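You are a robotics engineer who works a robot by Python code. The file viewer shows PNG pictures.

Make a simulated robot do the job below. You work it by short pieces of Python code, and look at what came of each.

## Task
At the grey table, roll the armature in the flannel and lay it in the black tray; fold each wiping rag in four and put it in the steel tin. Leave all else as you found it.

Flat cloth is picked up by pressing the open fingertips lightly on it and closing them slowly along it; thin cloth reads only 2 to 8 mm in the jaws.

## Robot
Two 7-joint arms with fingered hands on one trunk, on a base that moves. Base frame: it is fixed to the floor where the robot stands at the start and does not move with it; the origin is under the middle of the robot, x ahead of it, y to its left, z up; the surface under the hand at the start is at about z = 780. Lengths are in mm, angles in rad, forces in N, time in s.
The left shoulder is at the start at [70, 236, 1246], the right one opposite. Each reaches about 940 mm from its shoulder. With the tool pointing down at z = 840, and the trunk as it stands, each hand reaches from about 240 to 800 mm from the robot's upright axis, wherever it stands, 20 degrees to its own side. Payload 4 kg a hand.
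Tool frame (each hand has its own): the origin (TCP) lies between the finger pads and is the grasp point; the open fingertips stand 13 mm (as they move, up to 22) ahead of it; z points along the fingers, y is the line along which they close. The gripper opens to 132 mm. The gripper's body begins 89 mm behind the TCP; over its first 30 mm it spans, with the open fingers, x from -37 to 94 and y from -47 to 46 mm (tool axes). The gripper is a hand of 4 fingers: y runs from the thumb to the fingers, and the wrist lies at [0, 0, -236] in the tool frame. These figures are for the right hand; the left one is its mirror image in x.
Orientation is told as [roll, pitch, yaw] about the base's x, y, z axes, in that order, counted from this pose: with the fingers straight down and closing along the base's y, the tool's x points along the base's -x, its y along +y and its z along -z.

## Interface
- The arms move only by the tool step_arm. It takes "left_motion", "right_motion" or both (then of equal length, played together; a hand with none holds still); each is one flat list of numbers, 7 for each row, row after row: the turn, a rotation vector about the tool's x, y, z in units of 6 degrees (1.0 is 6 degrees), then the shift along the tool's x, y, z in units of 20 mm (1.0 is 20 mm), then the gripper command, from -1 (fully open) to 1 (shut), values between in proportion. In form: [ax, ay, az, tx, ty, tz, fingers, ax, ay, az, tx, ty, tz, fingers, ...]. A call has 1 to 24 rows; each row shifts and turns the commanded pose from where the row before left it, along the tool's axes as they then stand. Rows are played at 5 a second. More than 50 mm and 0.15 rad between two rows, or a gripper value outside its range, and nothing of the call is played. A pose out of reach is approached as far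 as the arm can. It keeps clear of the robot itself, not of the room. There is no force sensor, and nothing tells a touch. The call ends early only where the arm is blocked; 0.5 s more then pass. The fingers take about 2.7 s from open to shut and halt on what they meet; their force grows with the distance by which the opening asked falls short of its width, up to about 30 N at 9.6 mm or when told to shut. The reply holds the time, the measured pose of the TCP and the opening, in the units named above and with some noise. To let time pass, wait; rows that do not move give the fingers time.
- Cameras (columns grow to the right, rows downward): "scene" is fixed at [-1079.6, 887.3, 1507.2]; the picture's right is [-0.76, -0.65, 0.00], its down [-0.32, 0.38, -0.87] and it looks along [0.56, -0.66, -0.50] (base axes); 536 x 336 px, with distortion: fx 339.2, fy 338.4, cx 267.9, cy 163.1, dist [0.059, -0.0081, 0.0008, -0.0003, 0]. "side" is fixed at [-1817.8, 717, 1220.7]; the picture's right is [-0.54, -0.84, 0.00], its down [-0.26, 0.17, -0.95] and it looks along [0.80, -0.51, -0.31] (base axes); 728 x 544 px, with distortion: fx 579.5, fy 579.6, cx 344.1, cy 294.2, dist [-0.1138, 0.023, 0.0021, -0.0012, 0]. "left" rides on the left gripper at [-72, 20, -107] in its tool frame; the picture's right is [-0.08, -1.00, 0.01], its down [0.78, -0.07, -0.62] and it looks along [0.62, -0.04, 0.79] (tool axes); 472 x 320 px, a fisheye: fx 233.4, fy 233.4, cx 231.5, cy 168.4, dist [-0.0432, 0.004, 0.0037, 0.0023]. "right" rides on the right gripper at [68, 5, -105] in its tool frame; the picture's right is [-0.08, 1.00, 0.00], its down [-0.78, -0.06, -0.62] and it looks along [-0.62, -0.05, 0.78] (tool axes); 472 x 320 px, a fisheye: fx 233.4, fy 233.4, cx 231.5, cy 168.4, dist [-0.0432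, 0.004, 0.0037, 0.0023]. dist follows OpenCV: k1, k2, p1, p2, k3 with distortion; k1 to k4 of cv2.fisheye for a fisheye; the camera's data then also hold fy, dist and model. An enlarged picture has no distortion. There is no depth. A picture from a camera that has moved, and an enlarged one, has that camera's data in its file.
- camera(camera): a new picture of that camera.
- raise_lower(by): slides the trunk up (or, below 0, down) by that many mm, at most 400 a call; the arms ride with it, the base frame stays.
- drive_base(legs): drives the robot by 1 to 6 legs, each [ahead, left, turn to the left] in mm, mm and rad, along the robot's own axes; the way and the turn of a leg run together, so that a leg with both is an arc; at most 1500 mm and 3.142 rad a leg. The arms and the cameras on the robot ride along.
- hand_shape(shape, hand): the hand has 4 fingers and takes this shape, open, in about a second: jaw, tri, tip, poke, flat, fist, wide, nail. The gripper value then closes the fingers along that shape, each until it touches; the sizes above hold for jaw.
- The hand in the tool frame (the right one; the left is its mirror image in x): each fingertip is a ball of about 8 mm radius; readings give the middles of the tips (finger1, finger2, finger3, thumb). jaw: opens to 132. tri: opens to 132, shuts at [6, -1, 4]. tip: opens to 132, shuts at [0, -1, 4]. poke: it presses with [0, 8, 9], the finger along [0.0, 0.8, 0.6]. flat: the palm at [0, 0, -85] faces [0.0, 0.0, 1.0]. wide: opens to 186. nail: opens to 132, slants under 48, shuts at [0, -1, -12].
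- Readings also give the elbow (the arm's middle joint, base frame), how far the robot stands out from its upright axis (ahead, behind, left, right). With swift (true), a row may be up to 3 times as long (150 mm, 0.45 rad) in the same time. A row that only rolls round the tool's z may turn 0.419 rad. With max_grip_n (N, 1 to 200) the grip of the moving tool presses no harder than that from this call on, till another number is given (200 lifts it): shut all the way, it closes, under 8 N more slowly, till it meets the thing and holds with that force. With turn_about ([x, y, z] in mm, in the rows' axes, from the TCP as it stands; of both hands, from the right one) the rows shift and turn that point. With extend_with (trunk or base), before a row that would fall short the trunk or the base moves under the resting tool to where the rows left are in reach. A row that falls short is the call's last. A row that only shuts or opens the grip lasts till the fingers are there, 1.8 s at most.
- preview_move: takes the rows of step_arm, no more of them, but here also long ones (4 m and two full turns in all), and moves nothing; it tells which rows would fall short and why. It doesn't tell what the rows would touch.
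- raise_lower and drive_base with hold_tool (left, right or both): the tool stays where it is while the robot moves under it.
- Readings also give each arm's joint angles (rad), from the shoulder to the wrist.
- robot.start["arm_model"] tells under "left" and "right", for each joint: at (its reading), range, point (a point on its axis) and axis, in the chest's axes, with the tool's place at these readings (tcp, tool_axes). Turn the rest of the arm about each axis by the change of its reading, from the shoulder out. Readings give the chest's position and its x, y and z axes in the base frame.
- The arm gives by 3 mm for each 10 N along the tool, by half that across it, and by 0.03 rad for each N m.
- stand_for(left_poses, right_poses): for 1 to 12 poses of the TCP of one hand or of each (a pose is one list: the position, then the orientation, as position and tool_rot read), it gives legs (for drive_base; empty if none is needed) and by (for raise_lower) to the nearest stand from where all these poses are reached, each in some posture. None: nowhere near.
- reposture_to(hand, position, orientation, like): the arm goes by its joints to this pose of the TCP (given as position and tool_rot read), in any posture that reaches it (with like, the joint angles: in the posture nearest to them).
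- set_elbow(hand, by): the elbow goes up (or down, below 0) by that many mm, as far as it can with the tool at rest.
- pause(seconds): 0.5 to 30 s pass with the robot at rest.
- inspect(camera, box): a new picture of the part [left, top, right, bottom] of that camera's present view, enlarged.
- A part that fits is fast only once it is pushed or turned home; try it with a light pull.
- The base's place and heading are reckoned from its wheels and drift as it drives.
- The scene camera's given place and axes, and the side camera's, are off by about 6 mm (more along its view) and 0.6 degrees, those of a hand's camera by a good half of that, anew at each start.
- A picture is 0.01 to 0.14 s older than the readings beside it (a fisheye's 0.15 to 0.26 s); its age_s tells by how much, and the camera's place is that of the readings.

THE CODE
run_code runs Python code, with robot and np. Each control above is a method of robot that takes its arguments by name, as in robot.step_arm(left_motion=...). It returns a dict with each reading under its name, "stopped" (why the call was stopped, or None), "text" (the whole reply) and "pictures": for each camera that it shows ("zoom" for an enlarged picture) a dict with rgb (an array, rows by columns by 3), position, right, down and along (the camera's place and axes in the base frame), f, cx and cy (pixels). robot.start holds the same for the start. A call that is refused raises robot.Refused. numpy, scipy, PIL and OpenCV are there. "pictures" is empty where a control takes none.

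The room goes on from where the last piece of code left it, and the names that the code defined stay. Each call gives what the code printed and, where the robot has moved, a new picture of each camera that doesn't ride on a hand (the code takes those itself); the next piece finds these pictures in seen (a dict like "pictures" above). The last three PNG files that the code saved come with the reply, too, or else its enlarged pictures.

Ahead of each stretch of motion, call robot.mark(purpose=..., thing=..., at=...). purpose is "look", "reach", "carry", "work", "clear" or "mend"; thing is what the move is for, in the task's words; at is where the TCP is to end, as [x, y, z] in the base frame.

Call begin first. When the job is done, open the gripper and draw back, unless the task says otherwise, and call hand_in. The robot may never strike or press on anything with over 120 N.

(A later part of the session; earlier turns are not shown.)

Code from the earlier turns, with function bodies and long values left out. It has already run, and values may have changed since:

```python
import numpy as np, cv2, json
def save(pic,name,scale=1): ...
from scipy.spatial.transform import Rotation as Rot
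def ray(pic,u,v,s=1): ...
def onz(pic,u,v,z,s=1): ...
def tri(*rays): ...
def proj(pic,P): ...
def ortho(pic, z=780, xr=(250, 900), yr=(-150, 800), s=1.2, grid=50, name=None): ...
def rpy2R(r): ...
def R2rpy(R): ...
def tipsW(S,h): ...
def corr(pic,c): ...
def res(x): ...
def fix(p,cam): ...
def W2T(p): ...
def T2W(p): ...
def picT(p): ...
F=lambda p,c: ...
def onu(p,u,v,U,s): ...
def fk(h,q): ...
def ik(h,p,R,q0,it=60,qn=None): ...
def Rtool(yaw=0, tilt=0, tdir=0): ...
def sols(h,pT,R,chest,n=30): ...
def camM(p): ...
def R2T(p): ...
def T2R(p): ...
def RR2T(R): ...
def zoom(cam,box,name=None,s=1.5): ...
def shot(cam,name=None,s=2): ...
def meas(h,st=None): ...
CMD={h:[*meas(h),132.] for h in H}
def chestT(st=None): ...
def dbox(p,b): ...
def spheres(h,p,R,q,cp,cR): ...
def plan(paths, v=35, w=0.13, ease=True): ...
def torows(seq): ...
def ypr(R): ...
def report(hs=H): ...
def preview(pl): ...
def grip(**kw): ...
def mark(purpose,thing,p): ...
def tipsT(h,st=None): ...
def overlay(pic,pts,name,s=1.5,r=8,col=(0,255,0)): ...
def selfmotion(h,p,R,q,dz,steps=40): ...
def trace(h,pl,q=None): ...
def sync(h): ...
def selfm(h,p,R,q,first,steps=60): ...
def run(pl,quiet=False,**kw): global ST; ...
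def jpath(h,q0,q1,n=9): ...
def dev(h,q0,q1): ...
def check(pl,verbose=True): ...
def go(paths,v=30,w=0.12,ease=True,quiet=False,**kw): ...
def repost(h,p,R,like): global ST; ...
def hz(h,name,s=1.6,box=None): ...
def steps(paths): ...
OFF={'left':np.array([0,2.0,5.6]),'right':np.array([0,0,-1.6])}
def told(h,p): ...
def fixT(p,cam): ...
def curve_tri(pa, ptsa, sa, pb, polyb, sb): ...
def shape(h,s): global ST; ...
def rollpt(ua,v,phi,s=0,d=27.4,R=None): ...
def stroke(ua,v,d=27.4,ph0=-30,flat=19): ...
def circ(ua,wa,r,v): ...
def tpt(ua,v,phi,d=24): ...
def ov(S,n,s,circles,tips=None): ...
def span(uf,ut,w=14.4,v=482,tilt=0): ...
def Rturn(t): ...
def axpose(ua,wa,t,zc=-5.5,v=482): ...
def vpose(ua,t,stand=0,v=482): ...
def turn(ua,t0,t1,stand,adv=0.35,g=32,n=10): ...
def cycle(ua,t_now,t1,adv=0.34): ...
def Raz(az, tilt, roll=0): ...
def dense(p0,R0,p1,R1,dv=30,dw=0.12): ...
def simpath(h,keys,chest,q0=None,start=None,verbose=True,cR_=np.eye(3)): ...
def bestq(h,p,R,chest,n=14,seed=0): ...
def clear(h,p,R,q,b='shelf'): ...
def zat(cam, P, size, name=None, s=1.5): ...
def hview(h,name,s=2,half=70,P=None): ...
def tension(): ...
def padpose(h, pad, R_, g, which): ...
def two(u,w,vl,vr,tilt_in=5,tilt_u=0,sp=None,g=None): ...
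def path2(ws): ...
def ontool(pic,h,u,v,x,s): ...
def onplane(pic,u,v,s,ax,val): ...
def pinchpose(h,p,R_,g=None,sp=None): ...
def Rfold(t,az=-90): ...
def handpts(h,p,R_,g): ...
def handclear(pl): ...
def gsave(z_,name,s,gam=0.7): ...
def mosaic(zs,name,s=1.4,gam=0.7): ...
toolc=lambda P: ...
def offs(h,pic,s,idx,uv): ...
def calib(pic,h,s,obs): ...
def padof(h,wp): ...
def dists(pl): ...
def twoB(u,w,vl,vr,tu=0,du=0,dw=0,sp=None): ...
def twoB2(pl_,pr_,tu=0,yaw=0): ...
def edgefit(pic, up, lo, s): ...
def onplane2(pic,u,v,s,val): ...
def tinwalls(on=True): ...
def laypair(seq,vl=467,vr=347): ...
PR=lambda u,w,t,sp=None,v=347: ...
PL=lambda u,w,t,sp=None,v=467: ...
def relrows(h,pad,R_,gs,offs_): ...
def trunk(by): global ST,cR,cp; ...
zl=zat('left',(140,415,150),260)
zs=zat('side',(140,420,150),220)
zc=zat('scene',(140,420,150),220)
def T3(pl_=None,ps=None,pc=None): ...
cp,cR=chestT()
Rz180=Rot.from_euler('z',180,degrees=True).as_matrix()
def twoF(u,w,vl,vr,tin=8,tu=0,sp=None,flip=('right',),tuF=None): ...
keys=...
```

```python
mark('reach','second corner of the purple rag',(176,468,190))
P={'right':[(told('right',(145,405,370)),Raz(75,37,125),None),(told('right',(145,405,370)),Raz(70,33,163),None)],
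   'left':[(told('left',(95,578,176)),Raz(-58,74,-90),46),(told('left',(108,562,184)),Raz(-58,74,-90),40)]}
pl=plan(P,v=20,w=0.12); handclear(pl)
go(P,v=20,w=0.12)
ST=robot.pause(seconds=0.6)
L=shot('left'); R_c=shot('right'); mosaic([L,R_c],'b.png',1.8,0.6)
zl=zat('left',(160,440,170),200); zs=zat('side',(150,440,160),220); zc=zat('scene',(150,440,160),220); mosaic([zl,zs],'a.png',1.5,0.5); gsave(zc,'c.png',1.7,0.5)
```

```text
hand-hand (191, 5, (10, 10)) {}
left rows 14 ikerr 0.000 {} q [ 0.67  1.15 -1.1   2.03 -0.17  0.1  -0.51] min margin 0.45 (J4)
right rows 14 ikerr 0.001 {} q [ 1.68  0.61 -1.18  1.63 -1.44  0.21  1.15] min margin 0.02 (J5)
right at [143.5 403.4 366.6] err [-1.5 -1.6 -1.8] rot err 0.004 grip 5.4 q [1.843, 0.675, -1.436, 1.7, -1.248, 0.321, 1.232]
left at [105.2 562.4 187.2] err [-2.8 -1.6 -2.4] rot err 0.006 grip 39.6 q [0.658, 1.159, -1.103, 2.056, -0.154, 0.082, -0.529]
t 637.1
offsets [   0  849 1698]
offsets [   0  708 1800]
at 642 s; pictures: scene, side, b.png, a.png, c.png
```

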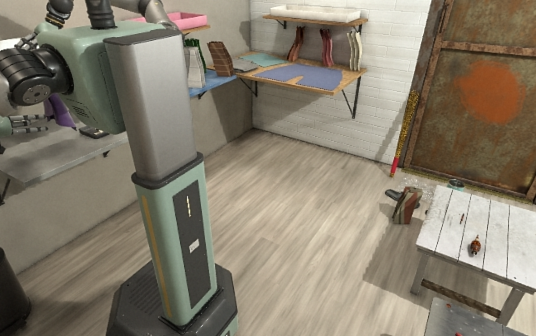

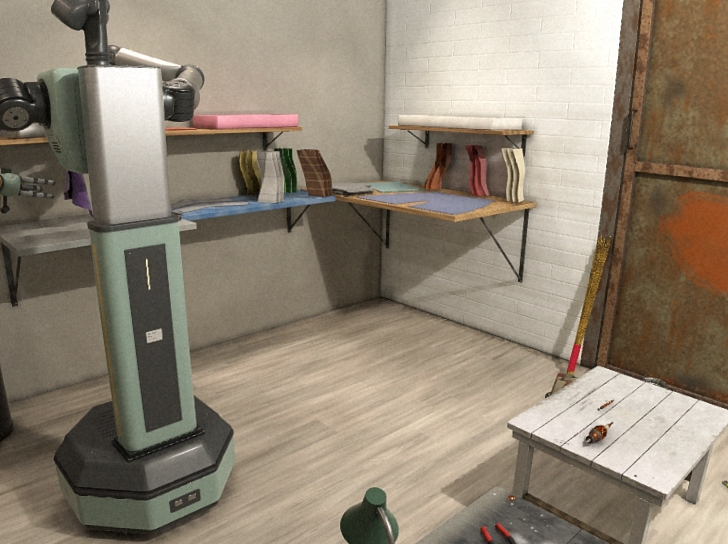

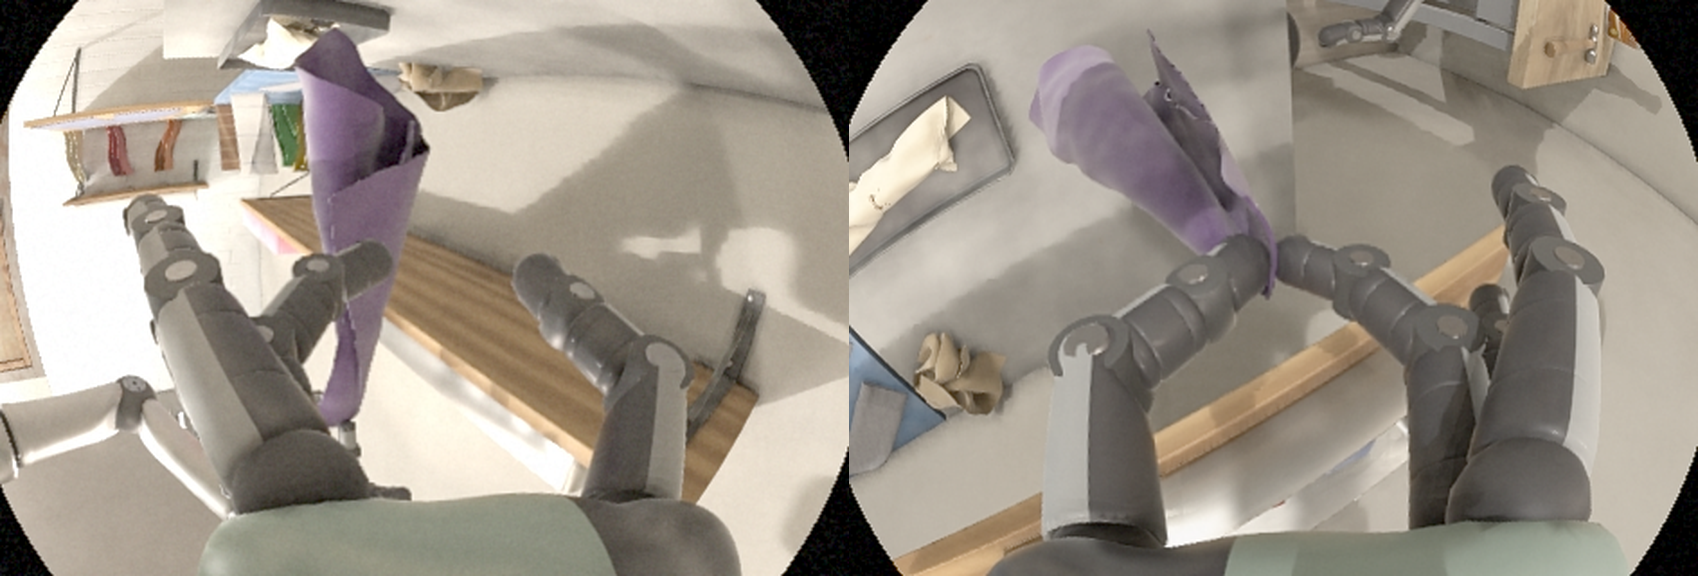

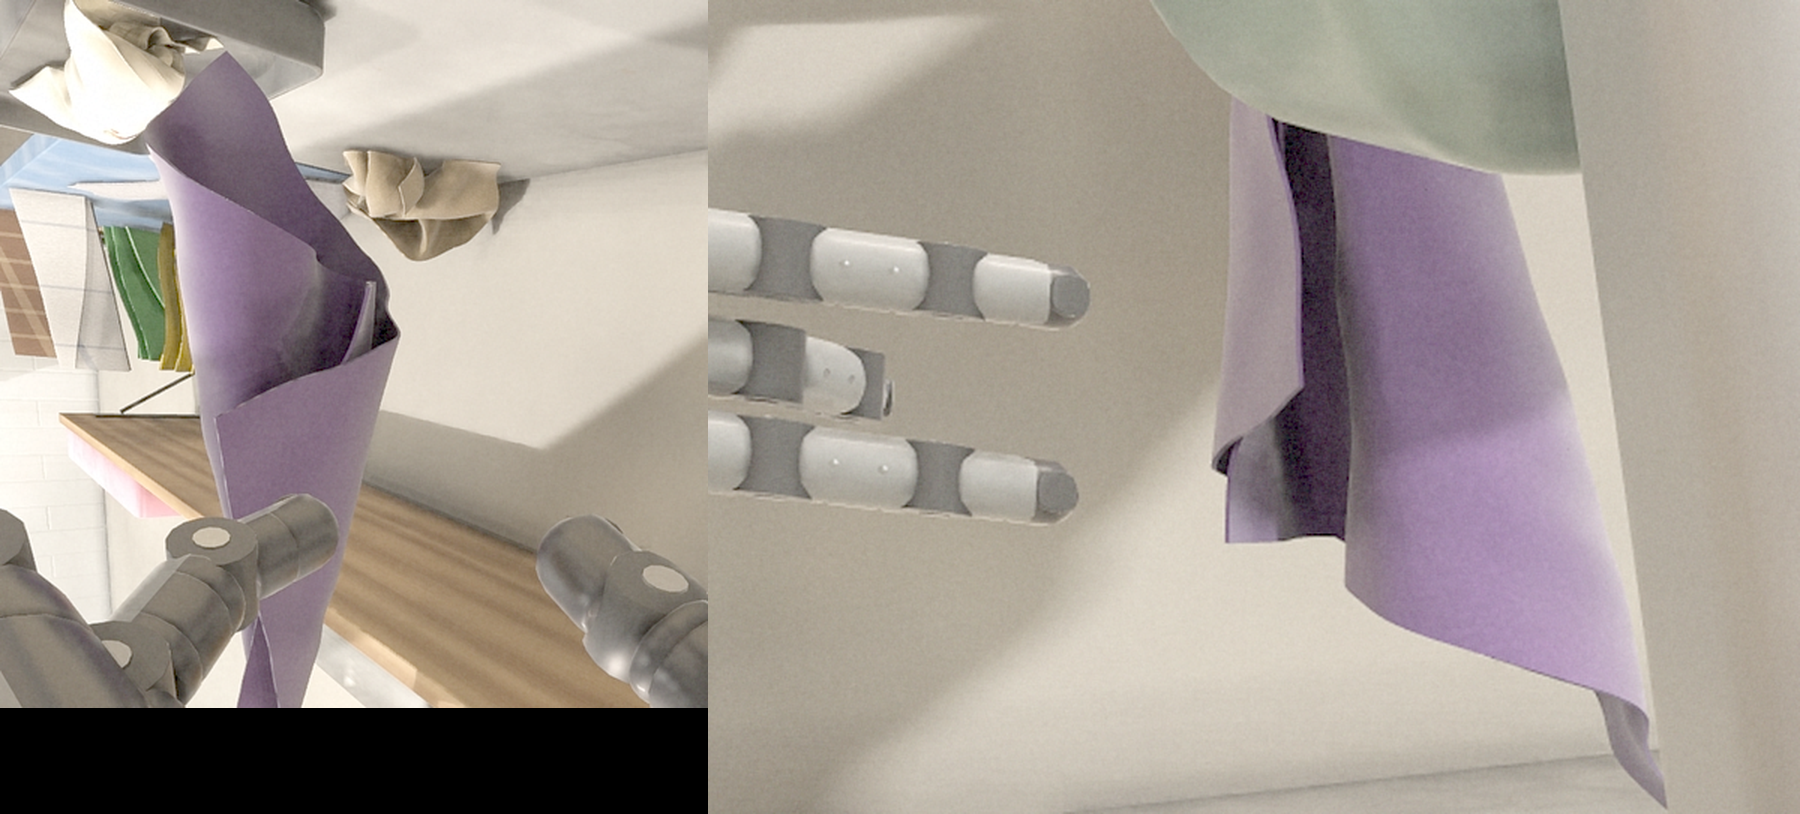

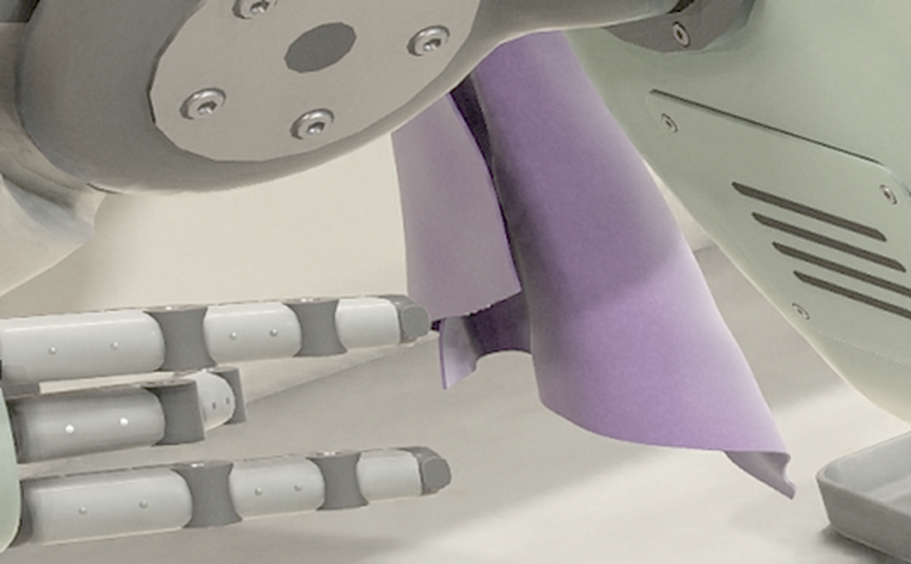

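```python
zr=zoom('right',[90,5,250,150]); gsave(zr,'a.png',2.2,0.55)
print('C',T3((216,416),(1302,387),(521,291)),T3((216,416),(1302,387)))
print('inner',T3((373,282),(1226,542),(445,390)))
print('C top',tri(ray(zl,216,416,1.5),ray(R_c,1150-849,30,1.8)))
for px in [(1150,30),(1172,66),(1195,95),(1212,118),(1145,98),(1160,82),(1115,65),(1090,47),(1225,165)]: print(px,[onz(R_c,px[0]-849,px[1],w_,1.8).round()[:2].tolist() for w_ in (180,160,120)])
print(zr['position'])
```

```text
C (array([104.9, 441.4, 169.3]), [0.5, 1.0, 1.4]) (array([105.5, 441.3, 169.9]), [0.4, 0.4])
inner (array([152.8, 452.6, 126.4]), [0.3, 0.6, 0.8])
C top (array([104.51, 442.52, 169.19]), [0.5, 0.5])
(1150, 30) [[102.0, 439.0], [106.0, 445.0], [112.0, 457.0]]
(1172, 66) [[132.0, 449.0], [138.0, 456.0], [149.0, 469.0]]
(1195, 95) [[159.0, 462.0], [166.0, 469.0], [181.0, 485.0]]
(1212, 118) [[181.0, 472.0], [190.0, 480.0], [208.0, 497.0]]
(1145, 98) [[149.0, 426.0], [155.0, 431.0], [169.0, 441.0]]
(1160, 82) [[141.0, 439.0], [147.0, 445.0], [159.0, 457.0]]
(1115, 65) [[119.0, 412.0], [123.0, 416.0], [132.0, 424.0]]
(1090, 47) [[101.0, 400.0], [104.0, 403.0], [110.0, 408.0]]
(1225, 165) [[224.0, 476.0], [237.0, 485.0], [261.0, 502.0]]
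[ 59.34 360.21 446.3 ]
at 642 s; pictures: a.png
```

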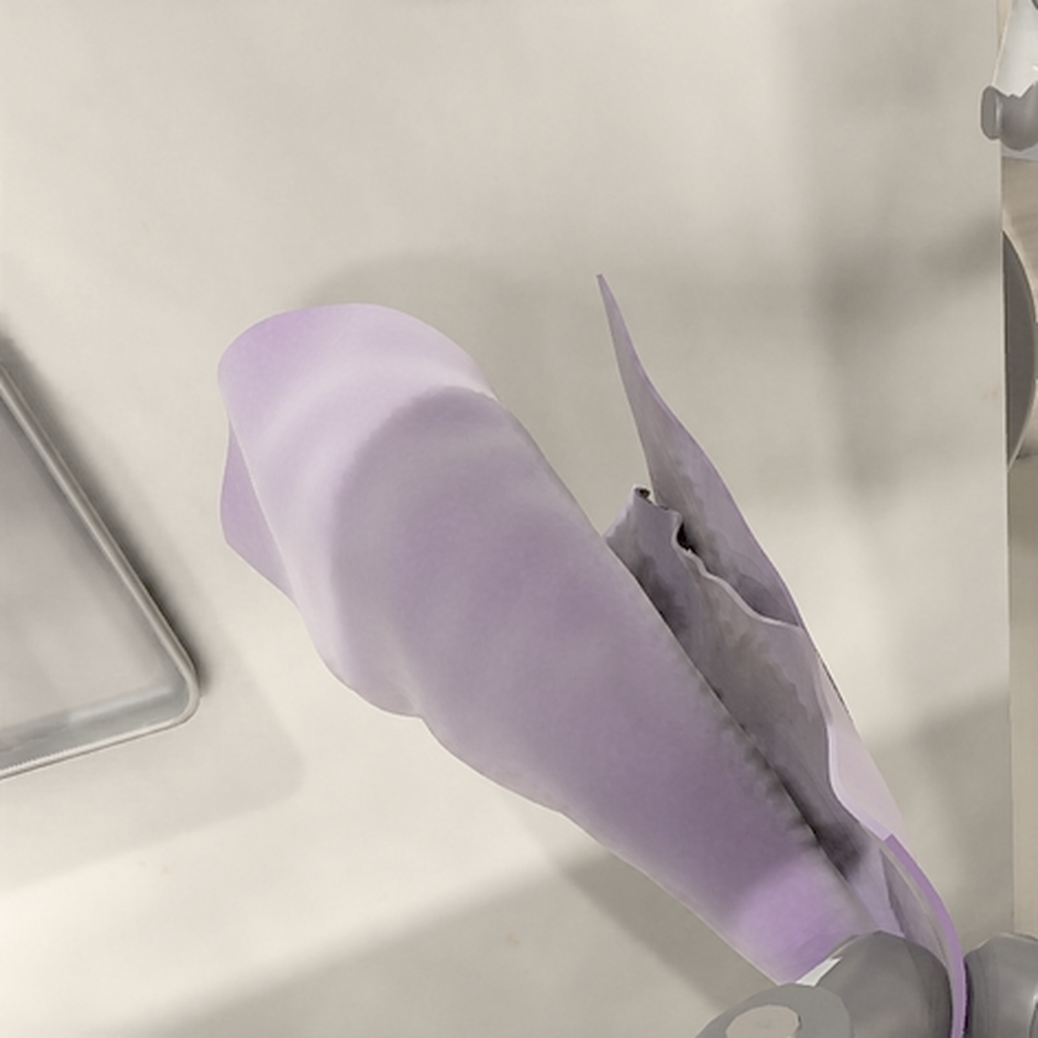

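```python
RC=Raz(-42,76,-90); zC=RC[:,2]
P={'right':[(told('right',(150,404,370)),Raz(38,33,163),None)],
   'left':[(told('left',np.array([158,452,184.])-62*zC),RC,38)]}
pl=plan(P,v=14,w=0.075); handclear(pl)
go(P,v=14,w=0.075)
ST=robot.pause(seconds=0.5)
zl=zat('left',(145,455,175),150); zs=zat('side',(140,450,175),160); mosaic([zl,zs],'a.png',1.5,0.5)
zr=zoom('right',[110,0,290,130]); gsave(zr,'b.png',2.2,0.55)
```

```text
hand-hand (157, 9, (10, 15)) {}
left rows 9 ikerr 0.001 {} q [ 0.59  0.94 -1.12  2.18  0.05 -0.44 -0.61] min margin 0.33 (J4)
right rows 9 ikerr 0.000 {} q [ 1.87  0.62 -1.43  1.84 -1.33 -0.    1.9 ] min margin 0.14 (J5)
right at [149.  402.4 367.1] err [-1.  -1.6 -1.3] rot err 0.003 grip 5.4 q [1.979, 0.639, -1.571, 1.883, -1.225, 0.051, 1.934]
left at [110.3 492.2 202.6] err [-3. -2. -2.] rot err 0.005 grip 37.8 q [0.574, 0.939, -1.122, 2.199, 0.059, -0.449, -0.637]
t 643.7
offsets [   0  708 1800]
at 645 s; pictures: scene, side, a.png, b.png
```

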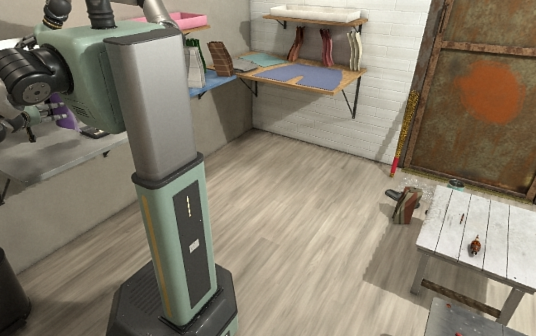

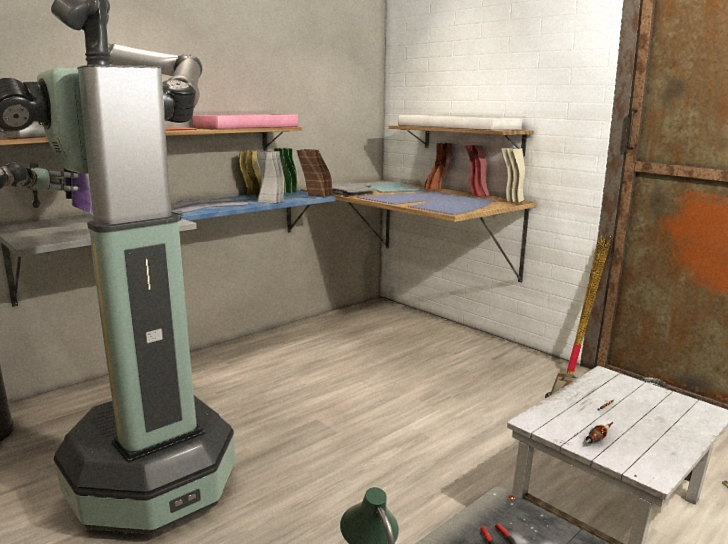

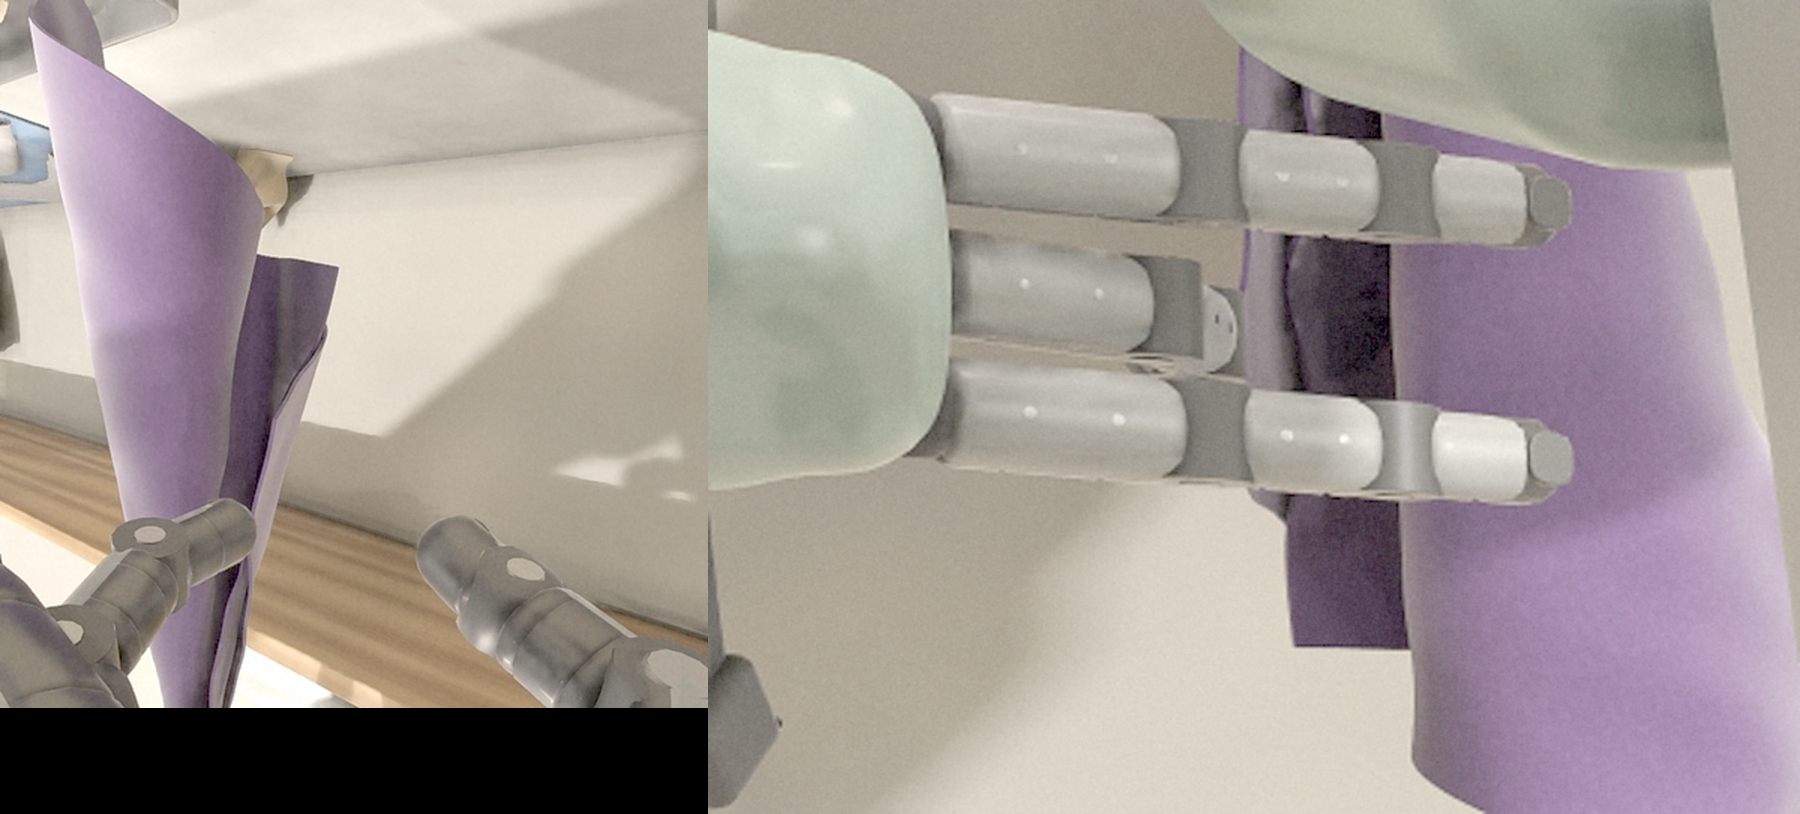

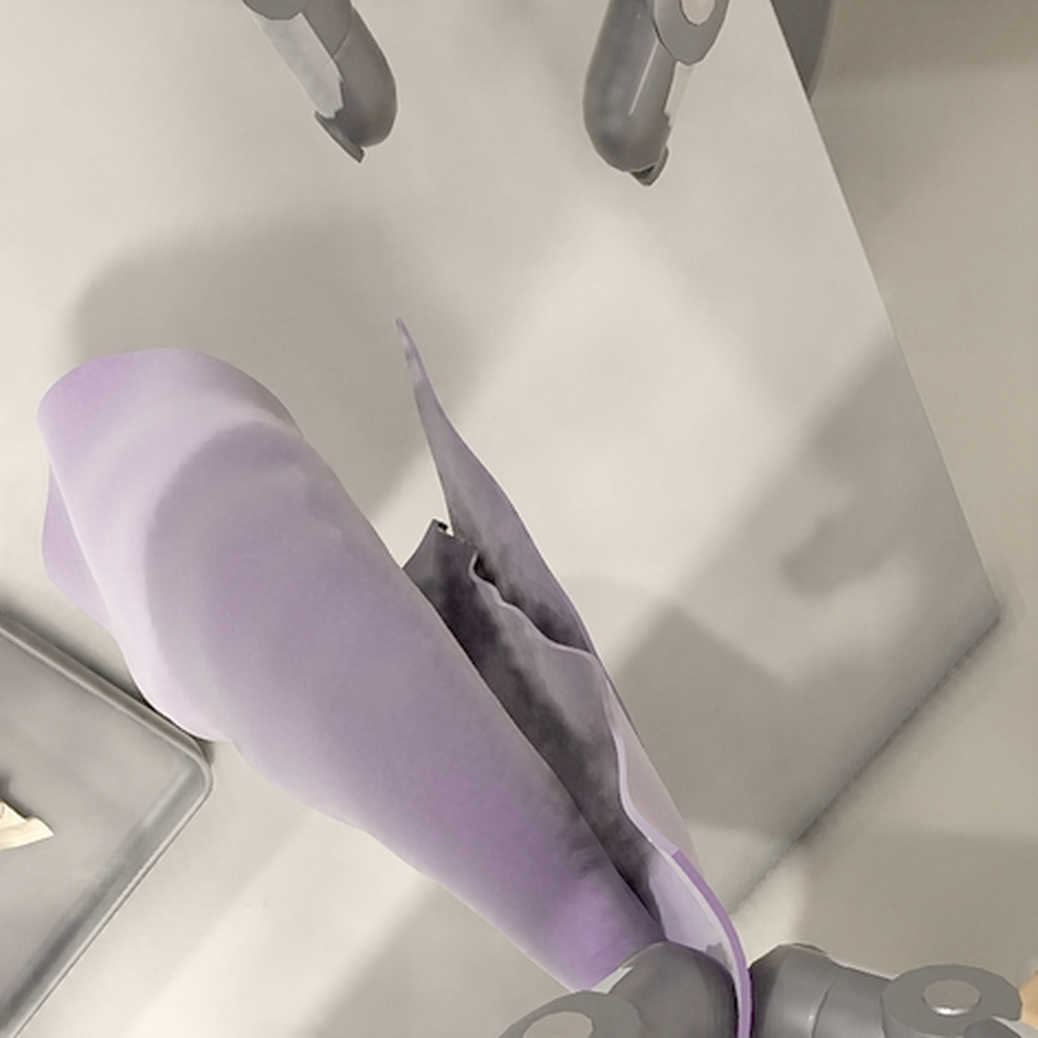

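```python
ct=calib(zr,'left',2.2,[(1,(358,107)),(3,(624,126))]); cl=calib(zl,'left',1.5,[(1,(226,530)),(3,(452,553))])
print('C',tri(ray(ct,399,319,2.2),ray(cl,273,415,1.5)))
print('inner corner',tri(ray(ct,440,519,2.2),ray(cl,338,267,1.5)))
print('bottom hem'); o=curve_tri(cl,[(273,415),(290,385),(310,358),(322,338)],1.5,ct,[(399,319),(415,390),(435,460),(452,525),(470,580)],2.2)
print('side hem'); o=curve_tri(cl,[(268,450),(262,490),(250,560),(240,600)],1.5,ct,[(399,319),(430,390),(470,455),(520,520),(570,605),(600,670)],2.2)
for px in [(300,430),(350,500),(400,565)]: print('body edge',[onz(ct,px[0],px[1],w_,2.2).round()[:2].tolist() for w_ in (200,180,160,140)])
print((tipsT('left')-OFF['left']).round(1), ct['position'])
zl3=zat('left',(140,455,178),70); gsave(zl3,'a.png',1.8,0.5)
```

```text
offsets [[6.4, 6.0, 2.7], [3.9, 2.6, 2.4]]
offsets [[1.2, 0.3, -1.8], [-1.3, -4.8, -2.1]]
C (array([127.07, 452.74, 172.81]), [0.0, 0.0])
inner corner (array([175.09, 432.86, 131.91]), [0.2, 0.2])
bottom hem
(273, 415) [127.1 452.7 172.8] [0.0, 0.0]
(290, 385) [141.4 445.5 166. ] [0.0, 0.0]
(310, 358) [161.7 435.7 159. ] [0.0, 0.0]
(322, 338) [172.7 431.1 152.9] [0.0, 0.0]
side hem
(268, 450) [130.8 448.6 183.1] [0.0, 0.0]
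(262, 490) [134.6 444.  196.2] [0.0, 0.0]
(250, 560) [137.4 438.4 221.1] [0.1, 0.1]
(240, 600) [136.6 435.9 236.4] [0.0, 0.0]
body edge [[117.0, 419.0], [123.0, 420.0], [128.0, 421.0], [134.0, 422.0]]
body edge [[132.0, 416.0], [138.0, 417.0], [145.0, 417.0], [152.0, 418.0]]
body edge [[147.0, 413.0], [155.0, 414.0], [163.0, 415.0], [171.0, 415.0]]
[[ 31.8 426.  176.8]
 [ 95.6 465.3 195. ]
 [ 36.6 418.6 221.5]
 [132.8 510.1 196.2]] [ 50.98 405.99 443.55]
at 645 s; pictures: a.png
```

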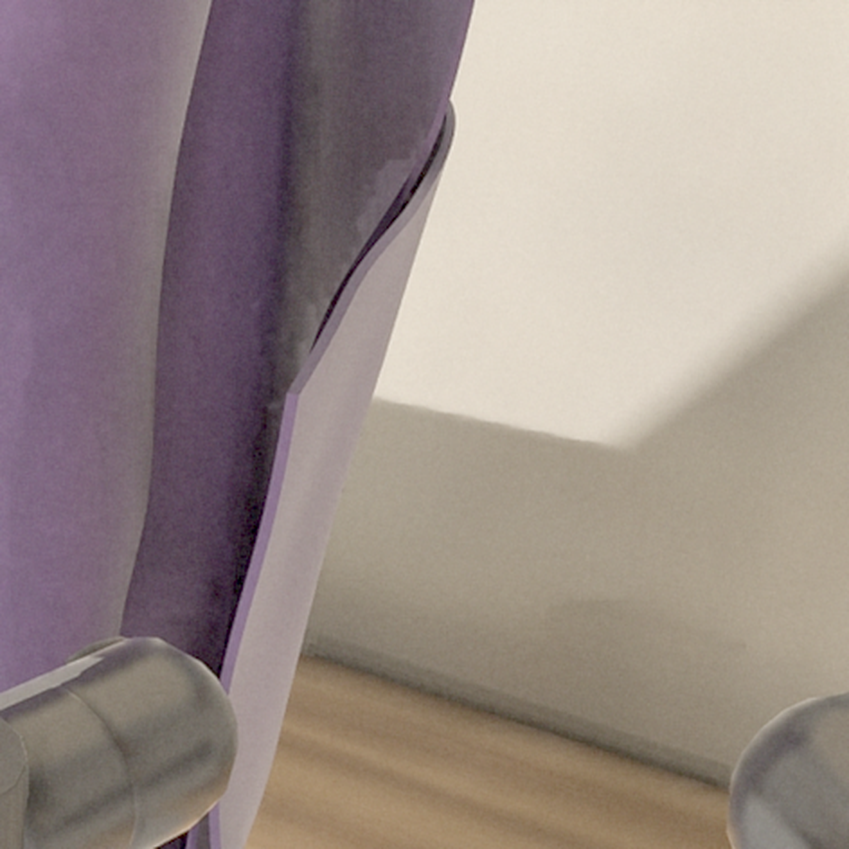

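```python
RC=Raz(-40,72,-90); zC=RC[:,2]; yC=RC[:,1]
padC=np.array([144.5,441.,181.5])
def tcpfor(h,ctr,R_): return told(h,np.array(ctr,float)-4.5*R_[:,2]+R_[:,1])+(np.array([3,2,2.]) if h=='left' else np.array([0.9,1.5,1.0]))
go({'left':[(tcpfor('left',padC-24*zC-6*yC,RC),RC,32,14),(tcpfor('left',padC-5*yC,RC),RC,28,9)]},v=14,w=0.1)
print((tipsT('left')-OFF['left']).round(1))
zl=zat('left',padC,80); zr=zoom('right',[150,10,250,110]); mosaic([zl,zr],'a.png',1.8,0.5)
```

```text
left rows 7 ikerr 0.001 {} q [ 0.67  0.76 -1.14  2.06 -0.05 -0.58 -0.58] min margin 0.33 (J4)
left at [143.6 448.2 187.9] err [-3.2 -2.6 -2.6] rot err 0.007 grip 28.8 q [0.672, 0.759, -1.152, 2.082, -0.033, -0.592, -0.602]
t 647.0
[[ 63.6 381.4 163.5]
 [133.3 426.1 180.2]
 [ 73.5 370.6 206.8]
 [161.9 462.9 181.3]]
offsets [   0  849 1698]
at 647 s; pictures: scene, side, a.png
```

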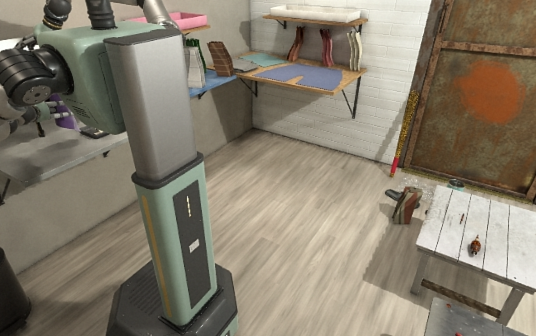

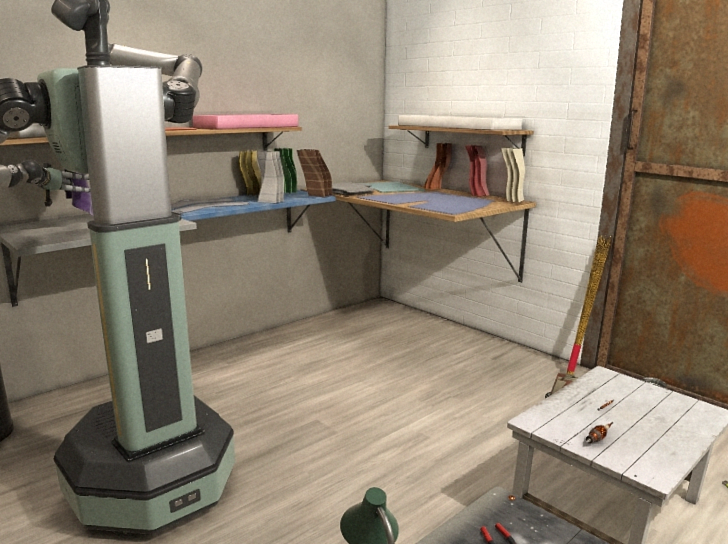

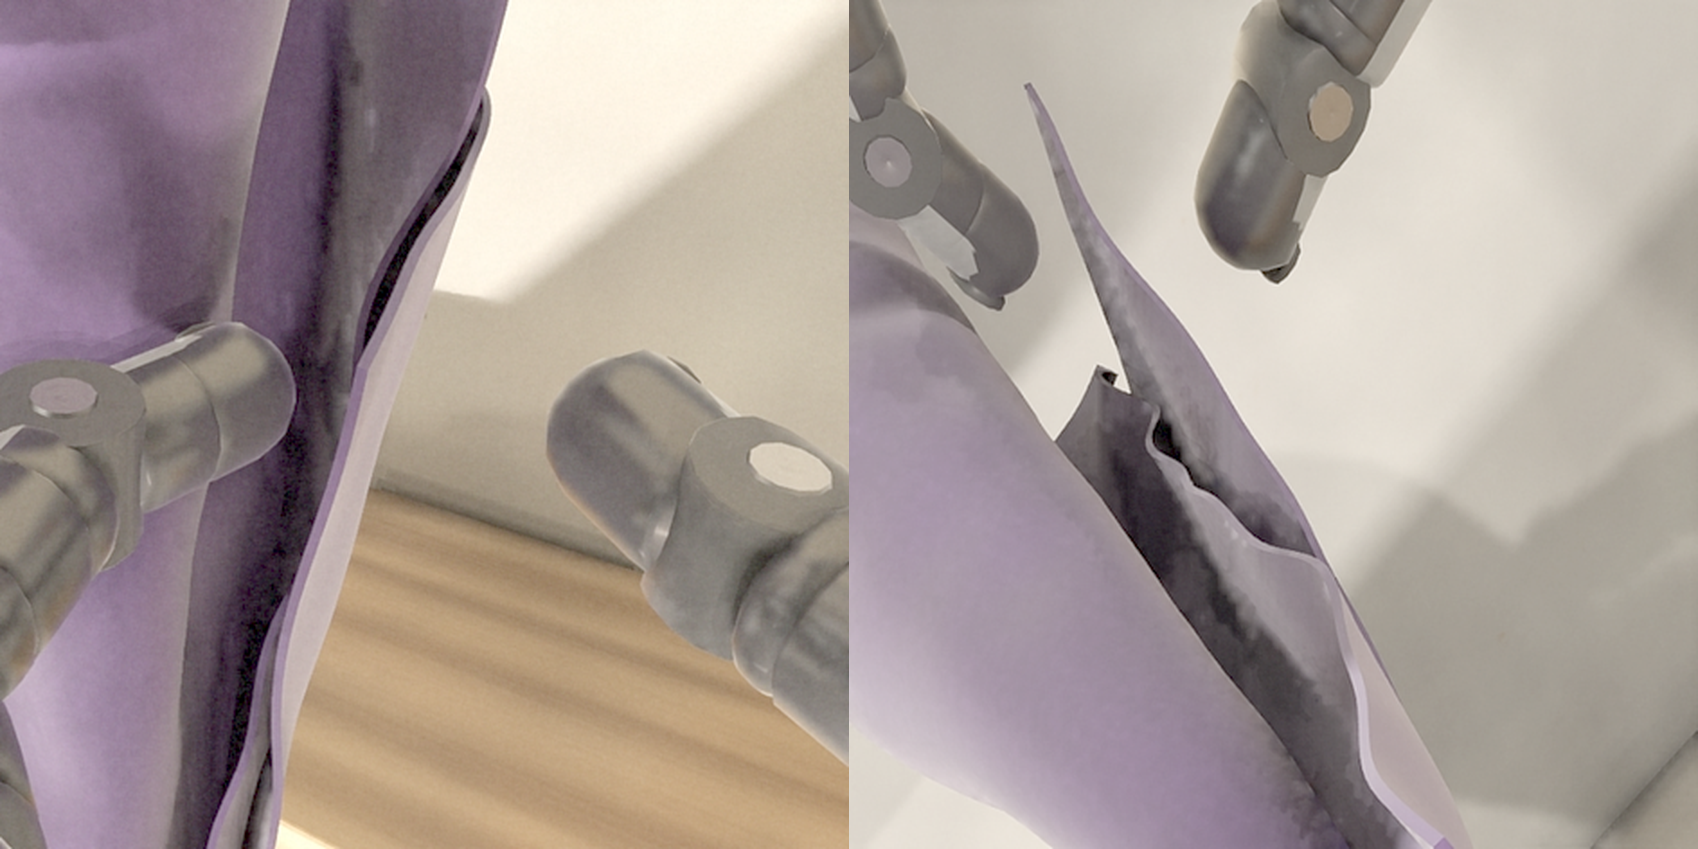

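```python
ct=calib(zr,'left',1.8,[(1,(992-849,245)),(3,(1245-849,218))]); cl=calib(zl,'left',1.8,[(1,(232,388)),(3,(620,425))])
C_,e=tri(ray(ct,1028-849,85,1.8),ray(cl,358,370,1.8)); t_=tipsT('left')-OFF['left']; mid=(t_[1]+t_[3])/2
d1=np.array([0.29,-0.33,0.90]); d2=np.array([0.82,-0.41,-0.39]); n_=np.cross(d2,d1)
co=np.linalg.solve(np.c_[d1,d2,yC],mid-C_); print(C_.round(1),e,'along side hem, along bottom hem, off',co.round(1))
```

```text
offsets [[4.2, 6.5, 1.8], [2.0, 3.9, 1.7]]
offsets [[0.7, -0.1, -2.3], [-1.4, -5.1, -2.5]]
[127.6 448.9 173.2] [0.1, 0.1] along side hem, along bottom hem, off [14.2 13.4 -7.6]
at 647 s; pictures: none, as the robot has not moved
```

```python
p0=CMD['left'][0]; p1=p0+6*yC+2.5*zC+[0,0,2]
run(steps({'left':[(p0+0.4*(p1-p0),RC,16),(p0+0.8*(p1-p0),RC,4),(p1,RC,-18),(p1,RC,-18),(p1,RC,-18)]}),max_grip_n=14)
zl=zat('left',padC,80); zr=zoom('right',[150,10,250,110]); mosaic([zl,zr],'a.png',1.8,0.5)
t_=tipsT('left')-OFF['left']; print(t_.round(1)); t_=tipsT('right')-OFF['right']; print(t_.round(1))
```

```text
left at [141.7 441.8 189.8] err [-3.1 -2.9 -1.9] rot err 0.007 grip 0.0 q [0.672, 0.744, -1.155, 2.084, -0.03, -0.609, -0.609]
t 648.7
offsets [   0  849 1698]
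[[ 61.7 375.  165.4]
 [141.8 429.6 182.1]
 [ 75.  365.4 208.3]
 [152.4 444.5 182.8]]
[[167.9 473.2 401.3]
 [153.5 407.2 368.5]
 [203.8 445.9 409.1]
 [145.4 395.1 361.1]]
at 650 s; pictures: scene, side, a.png
```

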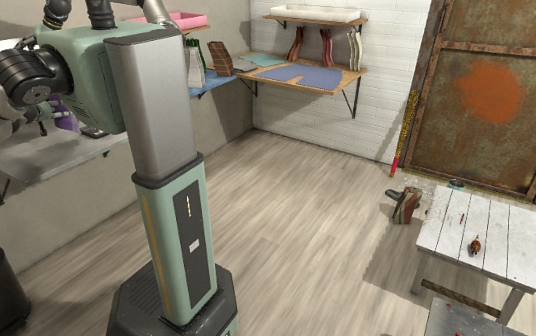

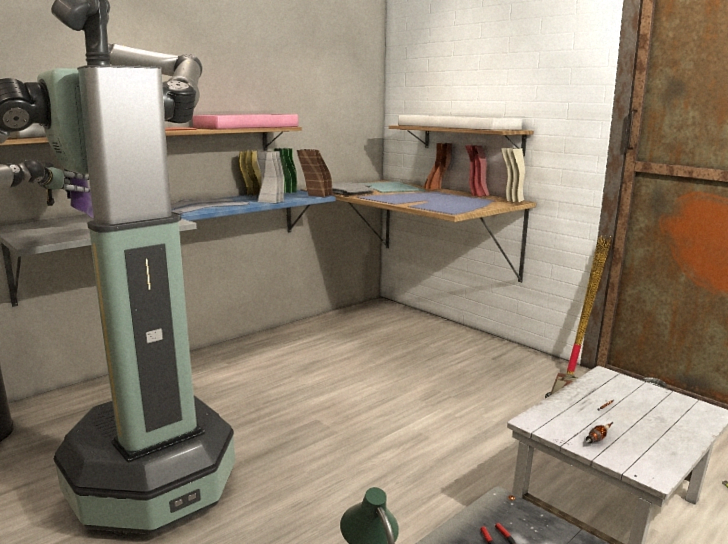

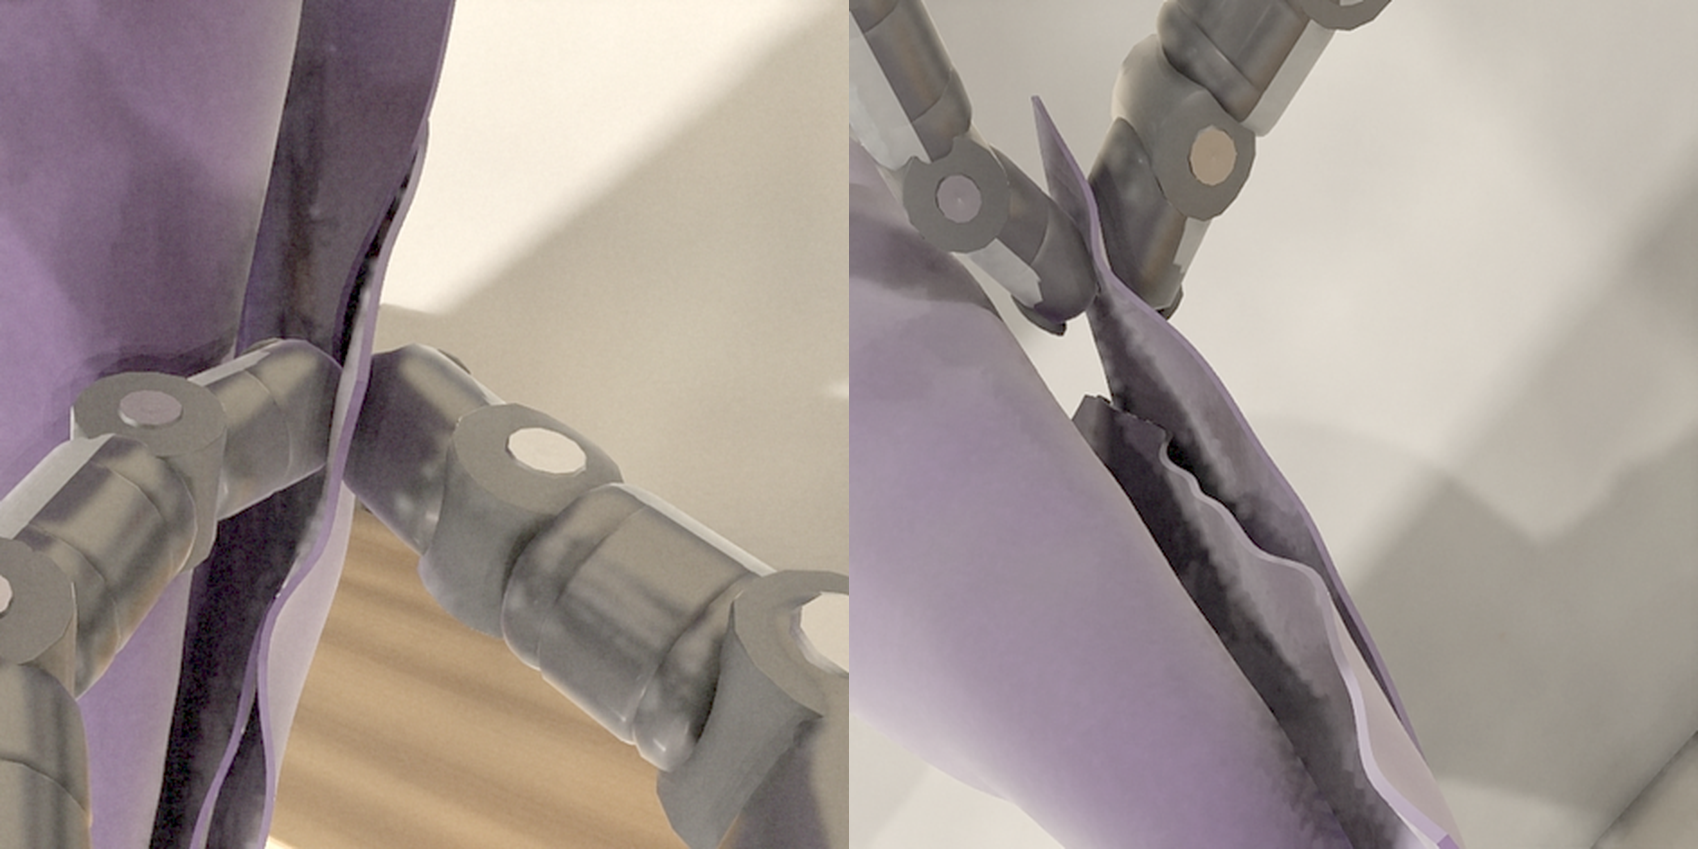

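```python
mark('work','purple rag: spread it by two corners',(185,575,330))
def pp(h,pad,R_,sp=None): return pinchpose(h,pad,R_,None,sp)
P={'right':[pp('right',(152,408,362),Raz(48,36,185)),pp('right',(163,430,352),Raz(62,42,213)),pp('right',(176,455,338),Raz(76,48,242)),pp('right',(185,468,322),Raz(82,52,262))],
   'left':[pp('left',(150,500,205),Raz(-52,63,-90)),pp('left',(160,590,255),Raz(-70,48,-90)),pp('left',(175,655,305),Raz(-84,30,-90)),pp('left',(185,680,332),Raz(-90,16,-90))]}
pl=plan(P,v=28,w=0.12); handclear(pl)
def pdist(pl): return np.array([np.linalg.norm(padof('left',a)-padof('right',b)) for a,b in zip(pl['left'],pl['right'])]).round()
print(pdist(pl)); print(check(pl)); preview(pl)
```

```text
hand-hand (127, 4, (10, 15)) {('right', 'tin'): (np.float64(1.2), 14, 10), ('right', 'shelf'): (np.float64(-3.1), 14, 10)}
[185. 184. 182. 182. 183. 183. 184. 187. 190. 195. 200. 204. 208. 211. 212.]
left rows 14 ikerr 0.001 {} q [ 2.1   0.53 -2.03  1.16 -1.42  0.72 -0.95] min margin 0.04 (J5)
right rows 14 ikerr 0.000 {} q [ 1.57  0.62 -1.38  1.5  -0.94  0.41  2.63] min margin 0.24 (J5)
True
every row is in reach
at 650 s; pictures: scene, side
```

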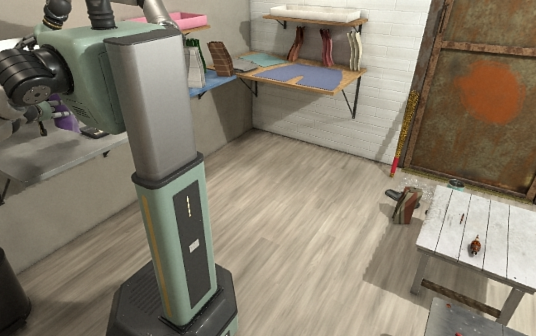

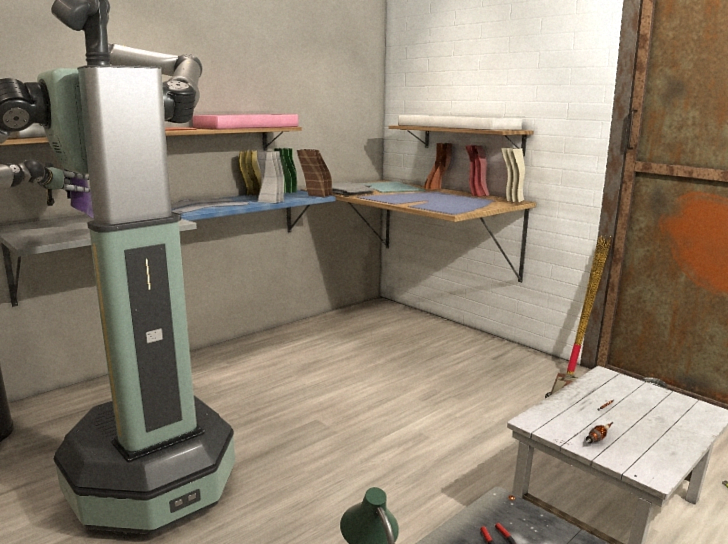

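```python
P={'right':[pp('right',(149,408,360),Raz(48,36,185)),pp('right',(148,430,342),Raz(62,42,213)),pp('right',(152,455,308),Raz(76,48,242)),pp('right',(165,468,274),Raz(82,52,262))],
   'left':[pp('left',(148,500,202),Raz(-52,63,-90)),pp('left',(150,590,242),Raz(-70,48,-90)),pp('left',(156,655,274),Raz(-84,30,-90)),pp('left',(165,680,284),Raz(-90,16,-90))]}
pl=plan(P,v=28,w=0.12); c_=handclear(pl); print(pdist(pl))
go(P,v=28,w=0.12)
zs=zat('side',(165,575,170),380); L=shot('left'); R_c=shot('right'); mosaic([L,R_c],'b.png',1.8,0.6); gsave(zs,'a.png',1.5,0.6)
```

```text
hand-hand (127, 4, (10, 15)) {}
[185. 184. 183. 183. 184. 185. 187. 191. 195. 199. 203. 207. 211. 212.]
left rows 13 ikerr 0.001 {} q [ 1.96  0.65 -1.84  1.32 -1.44  0.53 -0.88] min margin 0.03 (J5)
right rows 13 ikerr 0.000 {} q [ 1.49  0.67 -1.41  1.6  -0.86  0.35  2.63] min margin 0.24 (J5)
right at [164.2 465.9 272.7] err [-1.2  0.4 -1.5] rot err 0.010 grip 2.4 q [1.482, 0.693, -1.412, 1.632, -0.843, 0.347, 2.634]
left at [165.2 680.6 291.8] err [-1.8 -3.5 -0.7] rot err 0.009 grip 0.0 q [1.943, 0.672, -1.782, 1.367, -1.466, 0.483, -0.85]
t 652.9
offsets [   0  849 1698]
at 654 s; pictures: scene, side, b.png, a.png
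```

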